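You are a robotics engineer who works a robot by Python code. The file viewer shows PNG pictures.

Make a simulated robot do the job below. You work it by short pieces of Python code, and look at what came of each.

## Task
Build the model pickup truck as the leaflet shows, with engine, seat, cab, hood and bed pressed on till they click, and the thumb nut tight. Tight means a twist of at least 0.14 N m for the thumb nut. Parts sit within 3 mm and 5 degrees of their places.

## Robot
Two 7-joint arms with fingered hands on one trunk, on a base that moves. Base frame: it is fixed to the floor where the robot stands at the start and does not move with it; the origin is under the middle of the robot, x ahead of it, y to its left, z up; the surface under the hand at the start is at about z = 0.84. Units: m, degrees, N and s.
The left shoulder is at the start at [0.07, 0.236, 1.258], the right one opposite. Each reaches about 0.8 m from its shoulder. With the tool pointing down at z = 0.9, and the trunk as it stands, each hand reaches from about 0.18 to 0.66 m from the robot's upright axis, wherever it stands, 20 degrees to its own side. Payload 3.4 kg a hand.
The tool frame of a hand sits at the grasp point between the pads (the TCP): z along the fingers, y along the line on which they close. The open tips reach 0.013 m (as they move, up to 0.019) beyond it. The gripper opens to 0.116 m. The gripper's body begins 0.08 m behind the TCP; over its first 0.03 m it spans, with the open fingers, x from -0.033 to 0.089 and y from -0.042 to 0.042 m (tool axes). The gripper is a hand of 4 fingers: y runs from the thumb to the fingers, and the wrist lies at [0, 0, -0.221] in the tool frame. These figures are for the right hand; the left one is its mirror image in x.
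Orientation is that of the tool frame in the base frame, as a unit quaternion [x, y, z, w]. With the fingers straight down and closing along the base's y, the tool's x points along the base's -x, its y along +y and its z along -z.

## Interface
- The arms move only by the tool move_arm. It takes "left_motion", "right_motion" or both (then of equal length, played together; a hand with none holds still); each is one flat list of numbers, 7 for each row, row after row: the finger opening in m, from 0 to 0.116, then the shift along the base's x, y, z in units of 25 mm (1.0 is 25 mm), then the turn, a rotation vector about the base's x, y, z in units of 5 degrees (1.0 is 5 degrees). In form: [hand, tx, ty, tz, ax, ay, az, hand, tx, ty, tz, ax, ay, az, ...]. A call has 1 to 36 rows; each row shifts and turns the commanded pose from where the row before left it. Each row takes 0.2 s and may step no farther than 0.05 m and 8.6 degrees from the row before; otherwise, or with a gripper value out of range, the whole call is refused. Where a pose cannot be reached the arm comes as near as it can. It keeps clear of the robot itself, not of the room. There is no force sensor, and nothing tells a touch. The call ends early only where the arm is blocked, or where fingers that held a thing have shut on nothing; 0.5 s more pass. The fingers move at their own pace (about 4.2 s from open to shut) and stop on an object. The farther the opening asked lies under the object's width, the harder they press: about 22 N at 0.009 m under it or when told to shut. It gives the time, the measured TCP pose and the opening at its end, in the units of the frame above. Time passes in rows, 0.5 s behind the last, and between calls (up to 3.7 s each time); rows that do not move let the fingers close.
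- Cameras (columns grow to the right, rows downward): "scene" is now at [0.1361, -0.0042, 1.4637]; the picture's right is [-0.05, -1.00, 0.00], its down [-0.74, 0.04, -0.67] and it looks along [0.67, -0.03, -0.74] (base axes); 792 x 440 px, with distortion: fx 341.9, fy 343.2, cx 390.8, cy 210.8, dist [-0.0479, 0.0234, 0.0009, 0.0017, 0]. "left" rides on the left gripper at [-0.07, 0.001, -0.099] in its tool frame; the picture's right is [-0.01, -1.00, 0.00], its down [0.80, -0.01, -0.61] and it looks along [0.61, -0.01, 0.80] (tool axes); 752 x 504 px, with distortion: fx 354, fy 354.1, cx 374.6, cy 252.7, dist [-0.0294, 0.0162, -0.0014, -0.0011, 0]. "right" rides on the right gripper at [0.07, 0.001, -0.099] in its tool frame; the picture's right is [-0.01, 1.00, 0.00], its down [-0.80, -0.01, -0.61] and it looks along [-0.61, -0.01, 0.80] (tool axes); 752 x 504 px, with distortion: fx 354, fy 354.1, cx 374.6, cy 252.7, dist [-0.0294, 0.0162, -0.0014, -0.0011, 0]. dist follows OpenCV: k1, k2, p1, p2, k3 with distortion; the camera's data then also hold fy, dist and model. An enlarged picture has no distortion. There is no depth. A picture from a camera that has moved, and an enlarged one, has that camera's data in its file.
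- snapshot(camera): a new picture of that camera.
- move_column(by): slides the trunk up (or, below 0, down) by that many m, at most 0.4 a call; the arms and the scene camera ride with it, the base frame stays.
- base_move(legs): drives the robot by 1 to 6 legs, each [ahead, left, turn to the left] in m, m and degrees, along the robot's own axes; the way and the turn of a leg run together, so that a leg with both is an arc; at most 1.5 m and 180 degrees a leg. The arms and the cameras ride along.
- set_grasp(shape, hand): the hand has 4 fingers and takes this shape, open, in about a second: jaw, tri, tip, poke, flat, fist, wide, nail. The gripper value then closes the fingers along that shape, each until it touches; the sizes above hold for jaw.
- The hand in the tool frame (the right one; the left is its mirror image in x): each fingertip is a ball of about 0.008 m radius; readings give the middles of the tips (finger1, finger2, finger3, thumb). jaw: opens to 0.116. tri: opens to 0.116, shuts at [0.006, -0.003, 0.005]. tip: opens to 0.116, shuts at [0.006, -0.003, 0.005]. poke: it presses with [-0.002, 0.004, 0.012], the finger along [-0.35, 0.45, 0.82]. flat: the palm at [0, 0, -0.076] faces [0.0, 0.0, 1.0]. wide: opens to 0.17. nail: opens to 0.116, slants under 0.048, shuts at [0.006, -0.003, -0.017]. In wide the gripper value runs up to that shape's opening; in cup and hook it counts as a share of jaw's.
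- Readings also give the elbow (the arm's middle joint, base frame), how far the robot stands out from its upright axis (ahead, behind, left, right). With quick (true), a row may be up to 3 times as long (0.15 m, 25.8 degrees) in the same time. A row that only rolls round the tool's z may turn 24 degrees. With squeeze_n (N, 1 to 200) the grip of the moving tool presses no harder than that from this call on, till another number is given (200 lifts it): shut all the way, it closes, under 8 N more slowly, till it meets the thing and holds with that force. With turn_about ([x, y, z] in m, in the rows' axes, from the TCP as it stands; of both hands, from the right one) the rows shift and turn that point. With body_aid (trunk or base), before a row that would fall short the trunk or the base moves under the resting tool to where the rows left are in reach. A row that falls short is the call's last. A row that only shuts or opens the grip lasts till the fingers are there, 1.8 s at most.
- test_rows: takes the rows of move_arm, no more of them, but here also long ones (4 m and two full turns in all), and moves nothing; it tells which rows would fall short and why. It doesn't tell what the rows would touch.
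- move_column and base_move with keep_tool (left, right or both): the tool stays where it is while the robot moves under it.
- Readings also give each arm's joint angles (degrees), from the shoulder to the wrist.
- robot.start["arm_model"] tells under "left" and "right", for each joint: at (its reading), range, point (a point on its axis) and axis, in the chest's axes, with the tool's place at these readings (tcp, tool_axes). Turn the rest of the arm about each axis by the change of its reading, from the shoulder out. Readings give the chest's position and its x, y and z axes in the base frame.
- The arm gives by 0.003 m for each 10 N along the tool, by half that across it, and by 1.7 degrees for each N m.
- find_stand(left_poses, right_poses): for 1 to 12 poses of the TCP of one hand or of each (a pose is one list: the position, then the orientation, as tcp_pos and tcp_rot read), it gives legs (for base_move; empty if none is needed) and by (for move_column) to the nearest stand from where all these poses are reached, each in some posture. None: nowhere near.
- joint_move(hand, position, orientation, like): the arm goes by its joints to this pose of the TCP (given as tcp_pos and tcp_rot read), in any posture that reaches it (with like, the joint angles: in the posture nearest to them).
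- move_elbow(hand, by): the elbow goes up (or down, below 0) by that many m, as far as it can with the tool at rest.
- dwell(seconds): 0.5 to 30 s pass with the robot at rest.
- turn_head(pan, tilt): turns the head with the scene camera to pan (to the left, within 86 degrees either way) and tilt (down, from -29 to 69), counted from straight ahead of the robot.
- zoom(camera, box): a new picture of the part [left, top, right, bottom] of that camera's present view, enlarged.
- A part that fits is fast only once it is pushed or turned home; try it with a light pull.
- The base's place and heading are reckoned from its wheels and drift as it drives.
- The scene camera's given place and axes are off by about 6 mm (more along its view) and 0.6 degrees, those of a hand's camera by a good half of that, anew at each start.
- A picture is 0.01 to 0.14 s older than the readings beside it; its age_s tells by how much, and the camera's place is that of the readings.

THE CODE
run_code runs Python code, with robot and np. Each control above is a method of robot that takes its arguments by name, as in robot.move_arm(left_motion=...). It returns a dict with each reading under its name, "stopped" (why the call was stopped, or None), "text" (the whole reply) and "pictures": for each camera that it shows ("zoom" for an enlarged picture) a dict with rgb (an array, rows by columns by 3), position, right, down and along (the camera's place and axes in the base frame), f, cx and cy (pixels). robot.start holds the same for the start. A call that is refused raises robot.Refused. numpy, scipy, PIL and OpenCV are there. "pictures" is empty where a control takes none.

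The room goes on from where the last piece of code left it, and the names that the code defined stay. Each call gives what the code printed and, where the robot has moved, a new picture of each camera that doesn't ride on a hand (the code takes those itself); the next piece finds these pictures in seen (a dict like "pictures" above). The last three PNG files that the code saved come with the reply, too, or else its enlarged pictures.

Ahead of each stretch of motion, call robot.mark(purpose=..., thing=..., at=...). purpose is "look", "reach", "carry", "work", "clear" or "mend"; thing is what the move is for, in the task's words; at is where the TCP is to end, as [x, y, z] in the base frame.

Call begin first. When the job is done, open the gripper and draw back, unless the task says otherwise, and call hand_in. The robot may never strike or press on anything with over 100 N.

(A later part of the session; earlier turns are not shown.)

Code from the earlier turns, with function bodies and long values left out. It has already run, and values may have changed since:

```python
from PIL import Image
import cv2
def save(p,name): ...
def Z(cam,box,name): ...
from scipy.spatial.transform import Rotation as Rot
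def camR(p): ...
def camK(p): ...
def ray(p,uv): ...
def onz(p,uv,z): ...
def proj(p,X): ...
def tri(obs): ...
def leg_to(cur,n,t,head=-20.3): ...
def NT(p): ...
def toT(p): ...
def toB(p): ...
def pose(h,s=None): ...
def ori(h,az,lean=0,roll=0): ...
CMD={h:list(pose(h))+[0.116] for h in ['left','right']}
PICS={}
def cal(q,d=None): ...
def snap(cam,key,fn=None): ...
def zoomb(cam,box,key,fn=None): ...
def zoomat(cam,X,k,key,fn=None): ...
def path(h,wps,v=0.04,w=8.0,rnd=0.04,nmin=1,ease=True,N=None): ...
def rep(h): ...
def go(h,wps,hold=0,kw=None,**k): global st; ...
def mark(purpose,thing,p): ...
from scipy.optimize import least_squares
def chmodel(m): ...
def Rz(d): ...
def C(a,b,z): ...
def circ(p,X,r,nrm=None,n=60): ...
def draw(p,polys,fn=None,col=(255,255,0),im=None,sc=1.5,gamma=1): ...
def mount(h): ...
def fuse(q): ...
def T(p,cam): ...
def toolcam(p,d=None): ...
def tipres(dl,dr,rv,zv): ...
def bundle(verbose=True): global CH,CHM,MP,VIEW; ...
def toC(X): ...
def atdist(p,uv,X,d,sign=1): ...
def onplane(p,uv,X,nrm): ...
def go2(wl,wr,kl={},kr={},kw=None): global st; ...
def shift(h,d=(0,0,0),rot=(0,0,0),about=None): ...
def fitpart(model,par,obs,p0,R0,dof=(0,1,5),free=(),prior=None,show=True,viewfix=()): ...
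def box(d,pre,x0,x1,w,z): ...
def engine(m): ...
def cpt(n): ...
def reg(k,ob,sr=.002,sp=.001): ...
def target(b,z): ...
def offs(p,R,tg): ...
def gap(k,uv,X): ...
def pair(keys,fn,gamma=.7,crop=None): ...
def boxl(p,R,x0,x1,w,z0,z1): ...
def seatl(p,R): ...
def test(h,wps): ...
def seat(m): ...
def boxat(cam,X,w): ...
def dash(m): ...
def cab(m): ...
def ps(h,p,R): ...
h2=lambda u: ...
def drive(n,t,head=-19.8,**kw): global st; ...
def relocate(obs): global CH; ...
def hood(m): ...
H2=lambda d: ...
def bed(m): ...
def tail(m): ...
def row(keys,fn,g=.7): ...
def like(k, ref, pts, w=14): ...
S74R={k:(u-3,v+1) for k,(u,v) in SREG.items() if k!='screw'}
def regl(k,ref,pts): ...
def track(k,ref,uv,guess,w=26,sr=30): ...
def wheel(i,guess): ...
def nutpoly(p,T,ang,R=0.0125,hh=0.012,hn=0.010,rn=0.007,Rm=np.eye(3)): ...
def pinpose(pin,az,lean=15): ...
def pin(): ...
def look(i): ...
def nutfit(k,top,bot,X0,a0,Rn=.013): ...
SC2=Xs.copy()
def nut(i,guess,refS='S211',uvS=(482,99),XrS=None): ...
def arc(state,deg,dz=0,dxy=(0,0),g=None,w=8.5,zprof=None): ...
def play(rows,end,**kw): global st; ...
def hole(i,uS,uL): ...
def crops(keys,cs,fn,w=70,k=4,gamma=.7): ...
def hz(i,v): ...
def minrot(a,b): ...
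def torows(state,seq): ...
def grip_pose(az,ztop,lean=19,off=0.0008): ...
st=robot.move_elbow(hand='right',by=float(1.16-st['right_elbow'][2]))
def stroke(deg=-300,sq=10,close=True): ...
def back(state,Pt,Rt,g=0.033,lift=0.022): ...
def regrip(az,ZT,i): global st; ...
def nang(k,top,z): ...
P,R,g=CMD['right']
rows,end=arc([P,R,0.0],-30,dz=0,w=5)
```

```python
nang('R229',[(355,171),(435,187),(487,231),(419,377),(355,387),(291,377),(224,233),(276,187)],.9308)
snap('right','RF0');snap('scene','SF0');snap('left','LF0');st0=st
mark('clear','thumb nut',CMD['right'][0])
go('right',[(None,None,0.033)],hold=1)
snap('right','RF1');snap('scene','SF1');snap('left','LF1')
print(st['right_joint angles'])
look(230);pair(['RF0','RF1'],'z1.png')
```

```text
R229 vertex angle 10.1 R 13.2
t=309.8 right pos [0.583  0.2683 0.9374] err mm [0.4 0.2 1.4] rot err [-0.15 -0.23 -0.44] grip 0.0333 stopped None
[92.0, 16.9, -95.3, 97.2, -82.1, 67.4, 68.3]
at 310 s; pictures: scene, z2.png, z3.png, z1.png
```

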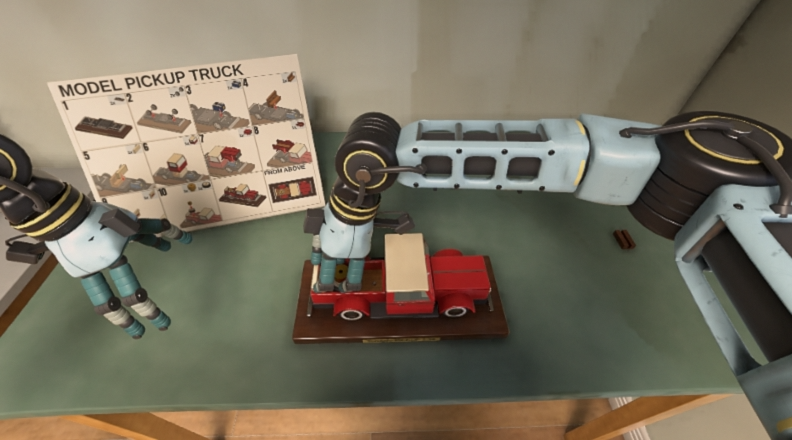

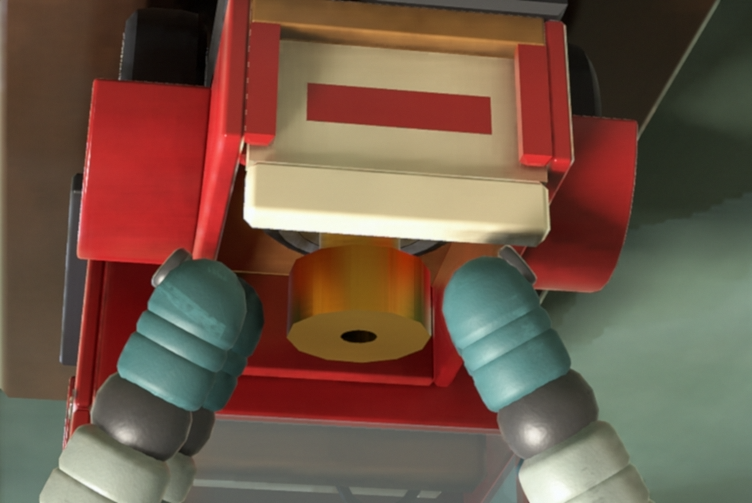

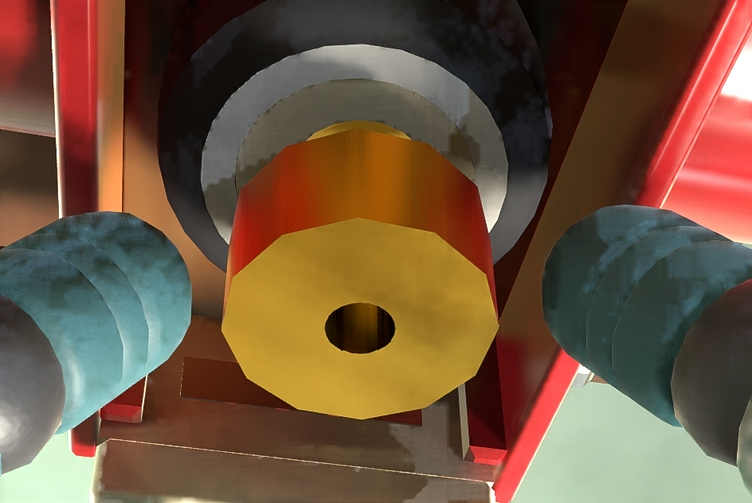

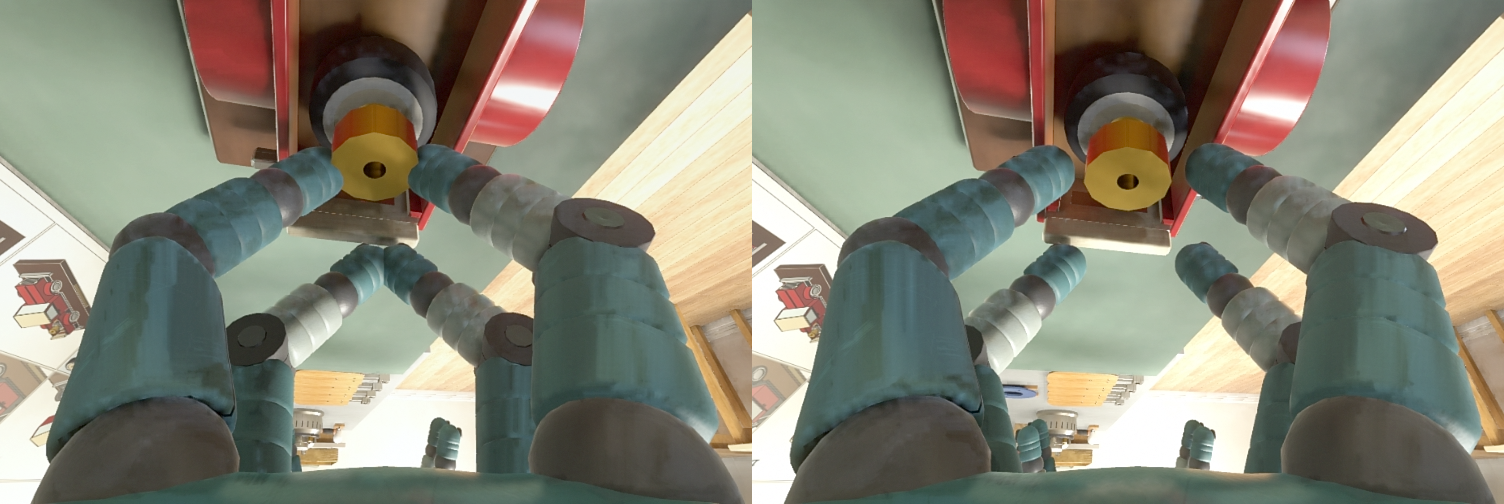

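```python
nang('R230',[(357,218),(434,232),(487,273),(498,326),(473,377),(421,408),(360,419),(298,409),(246,378),(221,329),(232,275),(281,234)],.9308);hz(230,336)
def flow(k0,k1,mask,n=200,q=.01):
    a,b=[cv2.cvtColor(PICS[k]['rgb'],cv2.COLOR_RGB2GRAY) for k in (k0,k1)]
    nz=lambda im:np.clip(128+(im.astype(np.float32)-cv2.GaussianBlur(im.astype(np.float32),(0,0),5))*2,0,255).astype(np.uint8)
    a,b=nz(a),nz(b)
    u=cv2.goodFeaturesToTrack(a,n,q,6,mask=mask);v,s,e=cv2.calcOpticalFlowPyrLK(a,b,u,None,winSize=(15,15),maxLevel=2);w,s2,_=cv2.calcOpticalFlowPyrLK(b,a,v,None,winSize=(15,15),maxLevel=2)
    ok=(s.ravel()>0)&(np.linalg.norm(w-u,axis=2).ravel()<.3);return u[ok,0],v[ok,0]
def boxmask(bs,shape=(504,752)):
    m=np.zeros(shape,np.uint8)
    for l,t,r,b in bs: m[t:b,l:r]=255
    return m
for name,bs in (('far',[(305,368,400,465)]),('leaflet',[(5,255,80,335)]),('right far',[(715,310,748,380)])):
    u,v=flow('RF0','RF1',boxmask(bs));print(name,len(u),np.median(v-u,0),np.std(v-u,0))
for name,bs in (('leaflet',[(80,80,290,200)]),('truck',[(390,230,510,345)]),('holder',[(605,220,645,258)])):
    u,v=flow('SF0','SF1',boxmask(bs,(440,792)));print('scene',name,len(u),np.median(v-u,0))
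print(st0['chest axes'],st['chest axes'],st0['chest position'],st['chest position'])
```

```text
R230 vertex angle 10.5 R 13.1
L230 reg [ 1.5 -0.4 -0.4 -0.1 -1.   0.7] rms 0.4 Btrr 0.6
230 nut top z 0.93069 gap 0.49
far 49 [2.1954 1.1563] [0.2483 0.2318]
leaflet 33 [7.4796 4.1178] [0.6736 0.4978]
right far 9 [3.4537 0.2642] [1.0287 0.2417]
scene leaflet 200 [-1.378   0.4439]
scene truck 34 [-1.5044  0.0436]
scene holder 9 [-0.8399 -0.449 ]
[[0.9402, -0.3406, -0.0022], [0.3406, 0.9402, -0.0033], [0.0032, 0.0023, 1.0]] [[0.94, -0.3412, -0.0024], [0.3412, 0.94, -0.0012], [0.0027, 0.0003, 1.0]] [0.2311, 0.1203, 1.1662] [0.2303, 0.1172, 1.1677]
at 310 s; pictures: none, as the robot has not moved
```

```python
P,R,g=CMD['right']
rows,end=arc([P,R,0.0],-22,dz=0,w=4)
mark('work','thumb nut',end[0])
play([[0.0,0,0,0,0,0,0]]*4+rows,end,squeeze_n=200)
print([l for l in st['text'].split('\n') if 'right_fing' in l or 'right_joint' in l or 'chest p' in l]);look(231)
snap('right','RF2');snap('scene','SF2');st2=st
```

```text
t=314.3 right pos [0.5887 0.2696 0.9366] err mm [0.2 1.4 0.6] rot err [-0.15  0.18 -0.19] grip 0.0137 stopped None
['right_fingertips: [[0.0187, 0.0171, 0.0049], [-0.0189, 0.0043, 0.0041], [-0.0195, -0.0052, 0.0049], [0.0176, -0.0179, 0.0029]]', 'right_joint angles: [94.3, 17.4, -97.7, 101.6, -89.1, 64.1, 95.8]', 'chest position: [0.2303, 0.1174, 1.1677]']
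at 314 s; pictures: scene, z1.png, z2.png, z3.png
```

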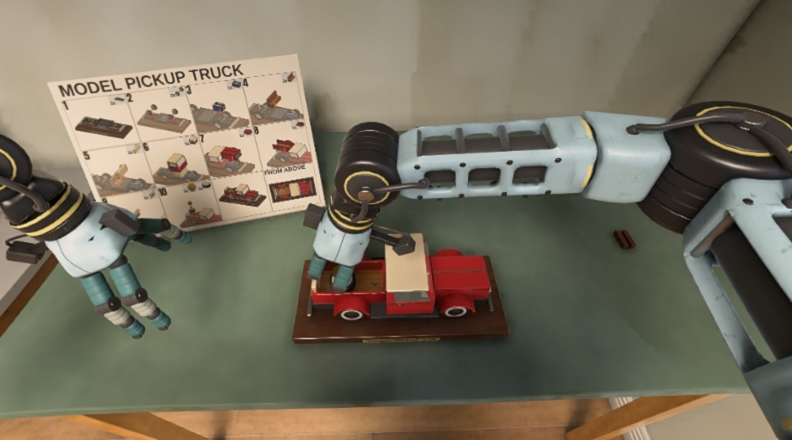

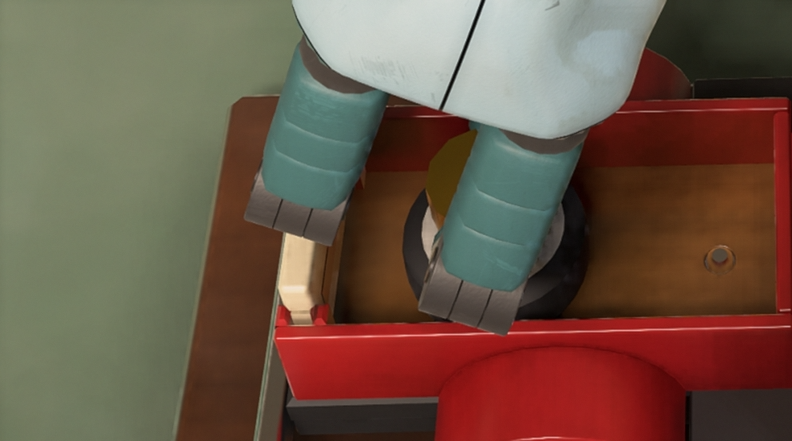

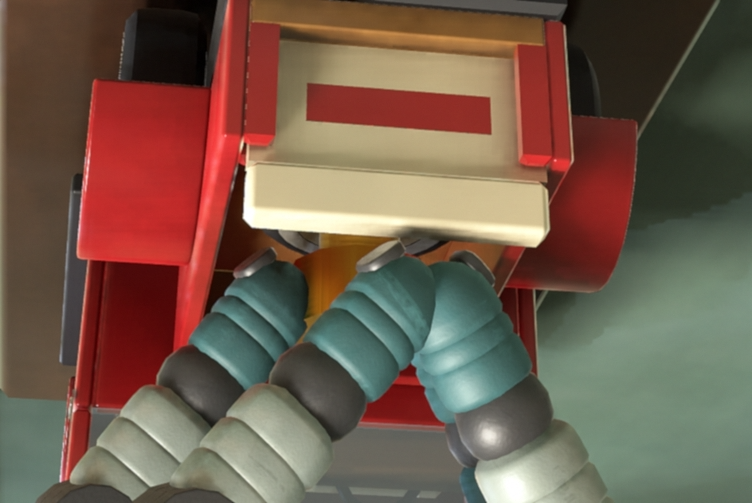

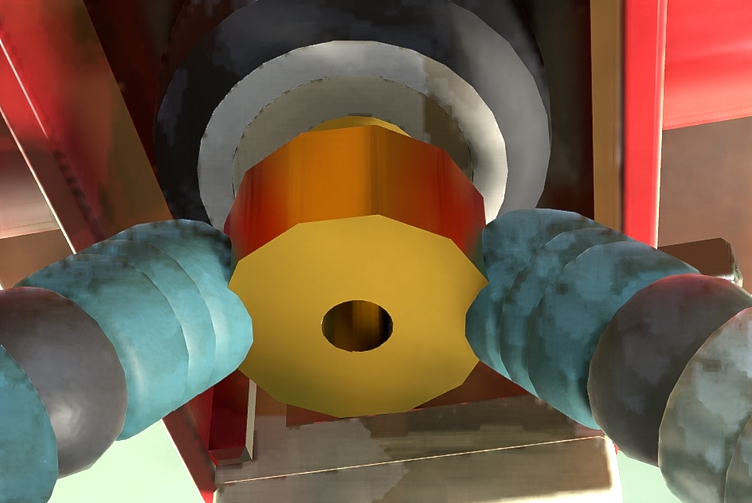

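```python
nang('R231',[(300,223),(378,214),(449,238),(487,284),(461,385),(404,411),(341,416),(283,402),(238,367),(238,261)],.9308)
mark('clear','thumb nut',CMD['right'][0])
go('right',[(None,None,0.033)],hold=1)
snap('right','RF3');snap('scene','SF3')
print(st['right_joint angles'],st['chest position'],st2['chest axes'],st['chest axes'])
look(232);pair(['RF2','RF3'],'z1.png')
```

```text
R231 vertex angle 11.1 R 12.9
t=315.6 right pos [0.5894 0.2691 0.9374] err mm [0.9 1.  1.4] rot err [-0.29  0.05 -0.48] grip 0.0332 stopped None
[94.4, 17.4, -97.6, 101.6, -89.1, 64.2, 96.2] [0.2304, 0.1174, 1.1677] [[0.94, -0.3411, -0.0024], [0.3411, 0.94, -0.0013], [0.0027, 0.0004, 1.0]] [[0.94, -0.3411, -0.0024], [0.3411, 0.94, -0.0014], [0.0027, 0.0004, 1.0]]
at 316 s; pictures: scene, z2.png, z3.png, z1.png
```

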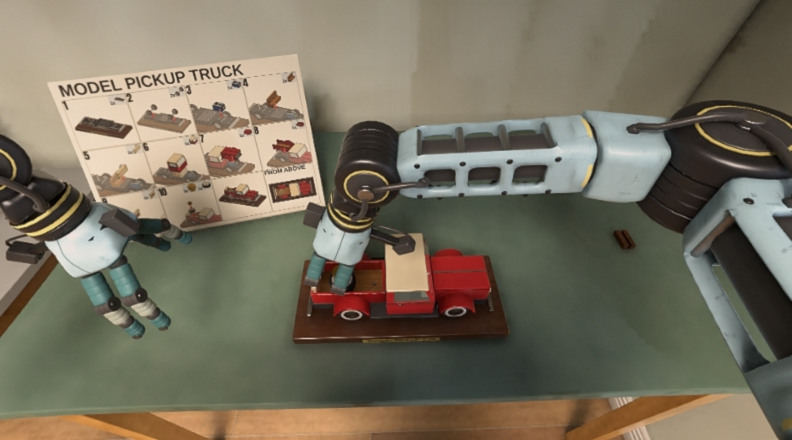

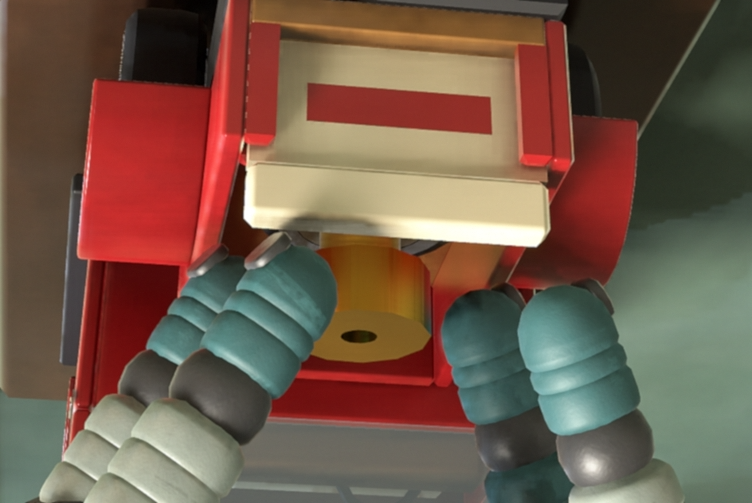

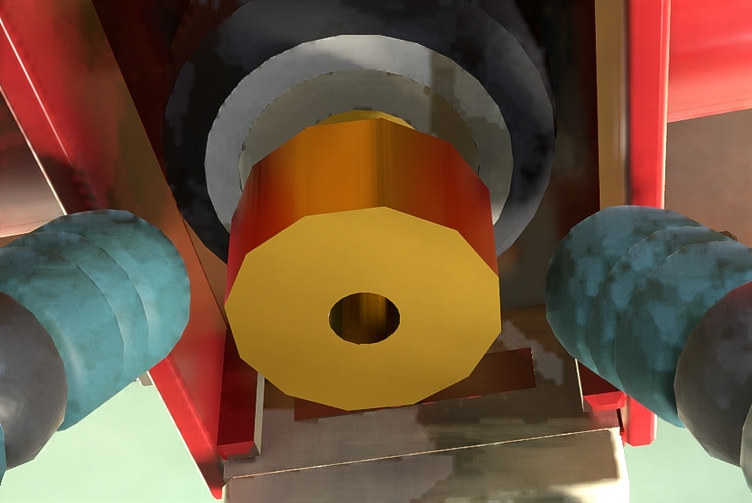

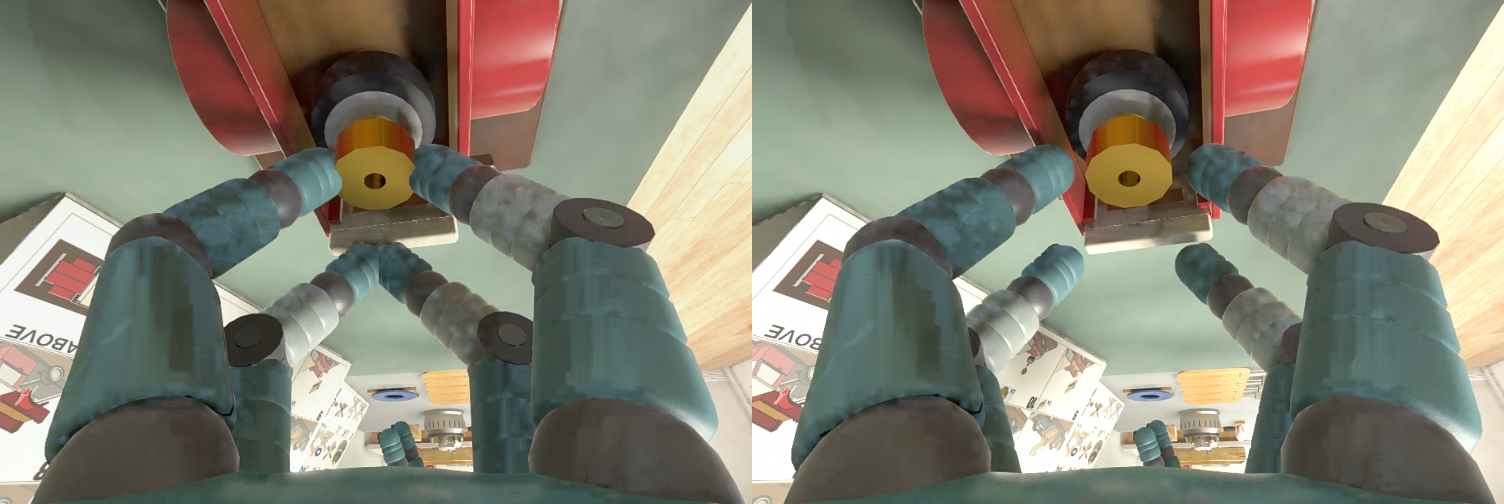

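```python
nang('R232',[(307,215),(385,207),(457,231),(498,276),(501,330),(469,376),(413,403),(349,410),(289,396),(243,358),(224,306),(246,253)],.9308)
q0=PICS['RF2'];XS=[];U1=[];U0=[]
def at_dist(u,D): o,v=ray(q0,u);return o+v*D
for name,bs,fn in (('far',[(420,368,466,465),(365,385,420,405)],lambda u:at_dist(u,0.9)),('leaflet',[(2,200,75,420),(297,350,345,465)],lambda u:at_dist(u,0.33)),('bed',[(175,5,290,150),(445,5,560,115)],lambda u:onz(q0,u,0.908)),('gate',[(328,205,460,240)],lambda u:onz(q0,u,0.922))):
    u,v=flow('RF2','RF3',boxmask(bs),n=60);print(name,len(u),np.median(v-u,0),np.std(v-u,0))
    XS+=[fn(a) for a in u];U1+=list(v);U0+=list(u)
XS=np.array(XS);U1=np.array(U1);c=q0['tp']
def f(x):
    Q=Rot.from_rotvec(x[:3]).as_matrix();return (proj(q0,(XS-c-x[3:])@Q+c)-U1).ravel()
s=least_squares(f,np.zeros(6),x_scale=.001,loss='cauchy',f_scale=.3)
print('hand turn deg',np.degrees(s.x[:3]).round(3),'about tool axes',np.degrees(q0['tR'].T@s.x[:3]).round(3),'shift mm',(s.x[3:]*1e3).round(2),'tool',(q0['tR'].T@s.x[3:]*1e3).round(2),np.median(np.abs(s.fun)))
```

```text
R232 vertex angle 11.0 R 13.1
far 46 [ 3.6149 -0.0692] [0.3717 0.1183]
leaflet 46 [ 3.6246 -0.1018] [4.4841 1.4089]
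bed 31 [ 2.6627 -0.8709] [2.4839 4.5534]
gate 7 [ 2.43   -1.9974] [0.6607 0.3343]
hand turn deg [-0.086  0.014 -0.528] about tool axes [0.173 0.085 0.499] shift mm [ 0.8  -0.22  0.99] tool [-0.26 -0.82 -0.95] 0.13193412683935435
at 316 s; pictures: none, as the robot has not moved
```

```python
P,R,g=CMD['right'];PL,RL,gL=CMD['left']
wr=[(P+[0,0,.085],None,0.04),(np.array([0.47,-0.03,1.04]),ori('right',-65,19),0.116)]
wl=[(PL+[-0.07,0.0,0.05],None,None)]
test('right',wr);test('left',wl)
mark('clear','thumb nut',wr[-1][0])
go2(wl,wr,kr=dict(v=0.03,rnd=0.04))
zoomat('scene',C(0,-0.04,.895),3.3,'S233','z1.png')
zoomat('right',C(0,-0.05,.90),2.2,'R233','z2.png')
zoomat('left',C(0,0.02,.905),3.2,'L233','z3.png')
```

```text
every row is in reach
right fingertips at the last pose, as now bent (base frame): [[0.407, -0.21, 1.032], [0.406, -0.174, 1.044], [0.455, -0.171, 1.044], [0.457, -0.205, 1.031]]
every row is in reach
left fingertips at the last pose, as now bent (base frame): [[0.563, 0.323, 1.016], [0.555, 0.287, 1.027], [0.684, 0.259, 1.027], [0.692, 0.295, 1.016]]
t=319.7 left pos [0.4844 0.4906 1.026 ] err mm [-0.6  0.6  1. ] rot err [-0.2  -0.03  0.02] grip 0.1149 stopped None
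t=319.7 right pos [ 0.4709 -0.0309  1.0426] err mm [ 0.9 -0.9  2.6] rot err [-0.28 -0.25 -0.53] grip 0.1157 stopped None
at 320 s; pictures: scene, z1.png, z2.png, z3.png
```

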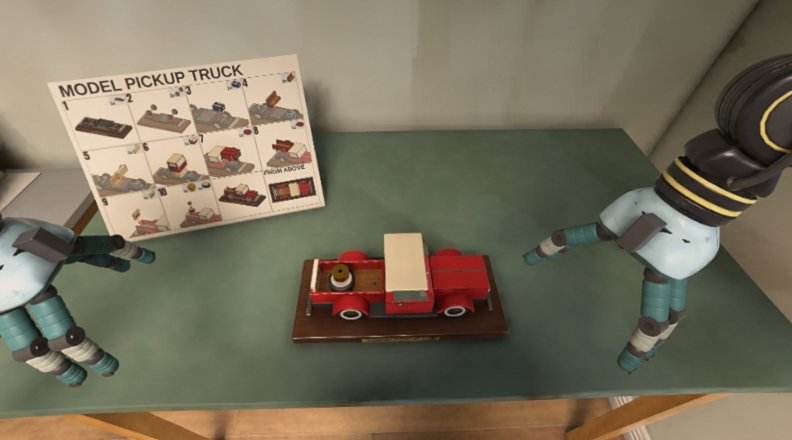

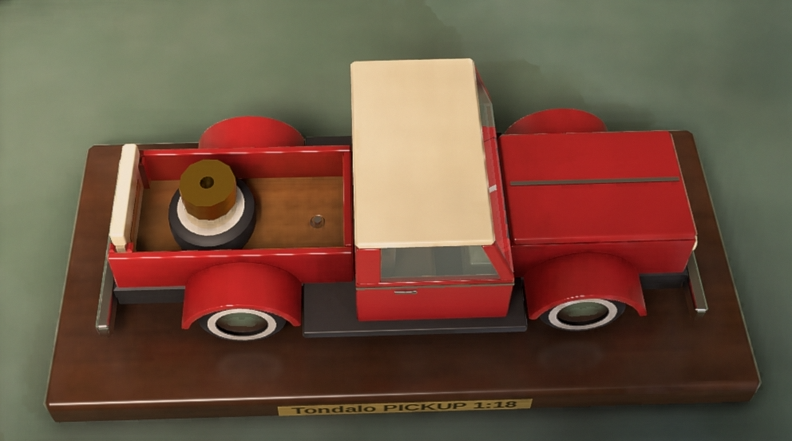

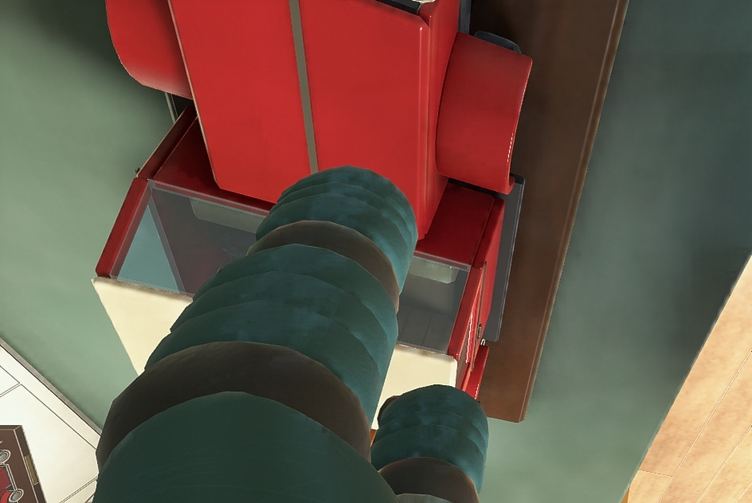

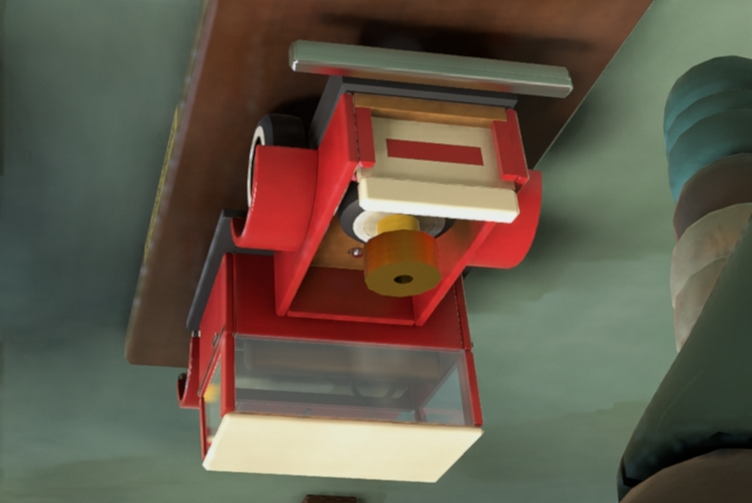

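```python
zoomb('scene',[170,160,320,243],'S234','z1.png')
zoomat('scene',C(-0.03,-0.05,.895),6,'S235','z2.png')
zoomat('left',C(-0.01,0.04,.908),6,'L234')
Image.fromarray(PICS['L234']['rgb'][::-1,::-1]).save('z3.png')
zoomat('scene',C(0,.07,.915),7,'S236');regl('S236','S74',S74R)
for nm,bs in (('tailgate',[(275,92,345,325)]),('bed front',[(690,95,790,390)]),('stand',[(200,90,270,200)])):
    u,v=flow('S207','S236',boxmask(bs,PICS['S207']['rgb'].shape[:2]),n=20,q=.1);print(nm,len(u),np.median(v-u,0))
```

```text
S236 reg [-0.1 -0.8 -1.2 -0.3  0.1 -0.2] rms 0.41 bed 1.1
tailgate 12 [-0.3     0.9442]
bed front 7 [-0.603   1.0573]
stand 2 [-0.0067  1.5222]
at 320 s; pictures: z1.png, z2.png, z3.png
```

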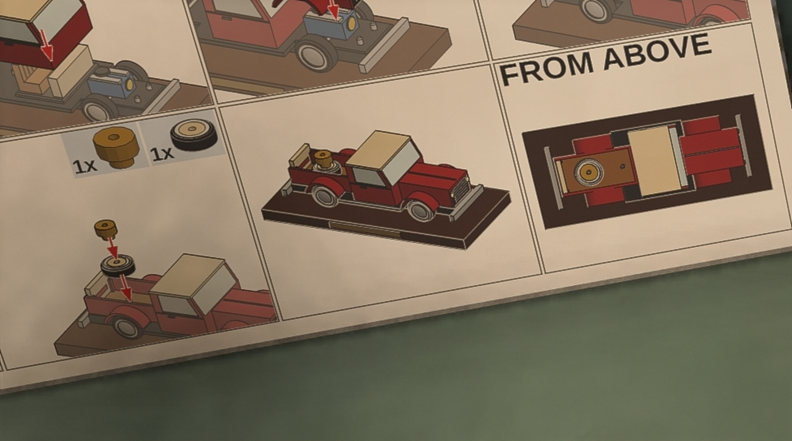

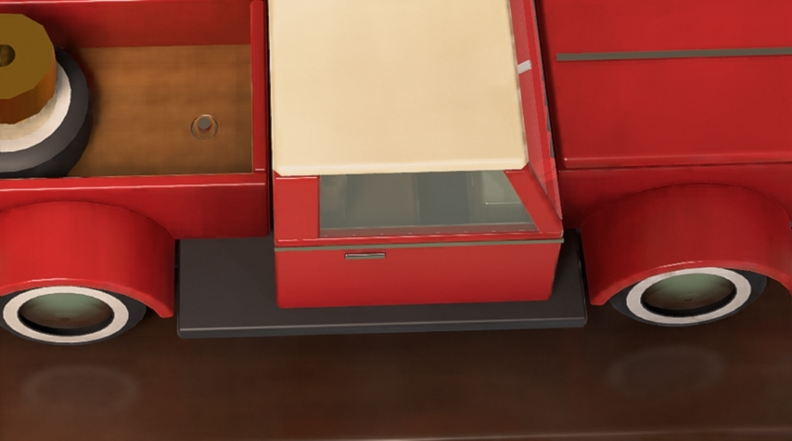

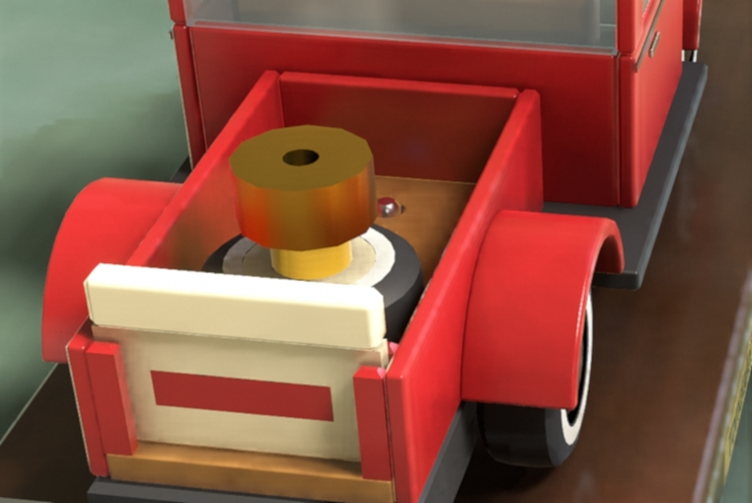

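Request:
hand_in()

```text
Handed in.
```

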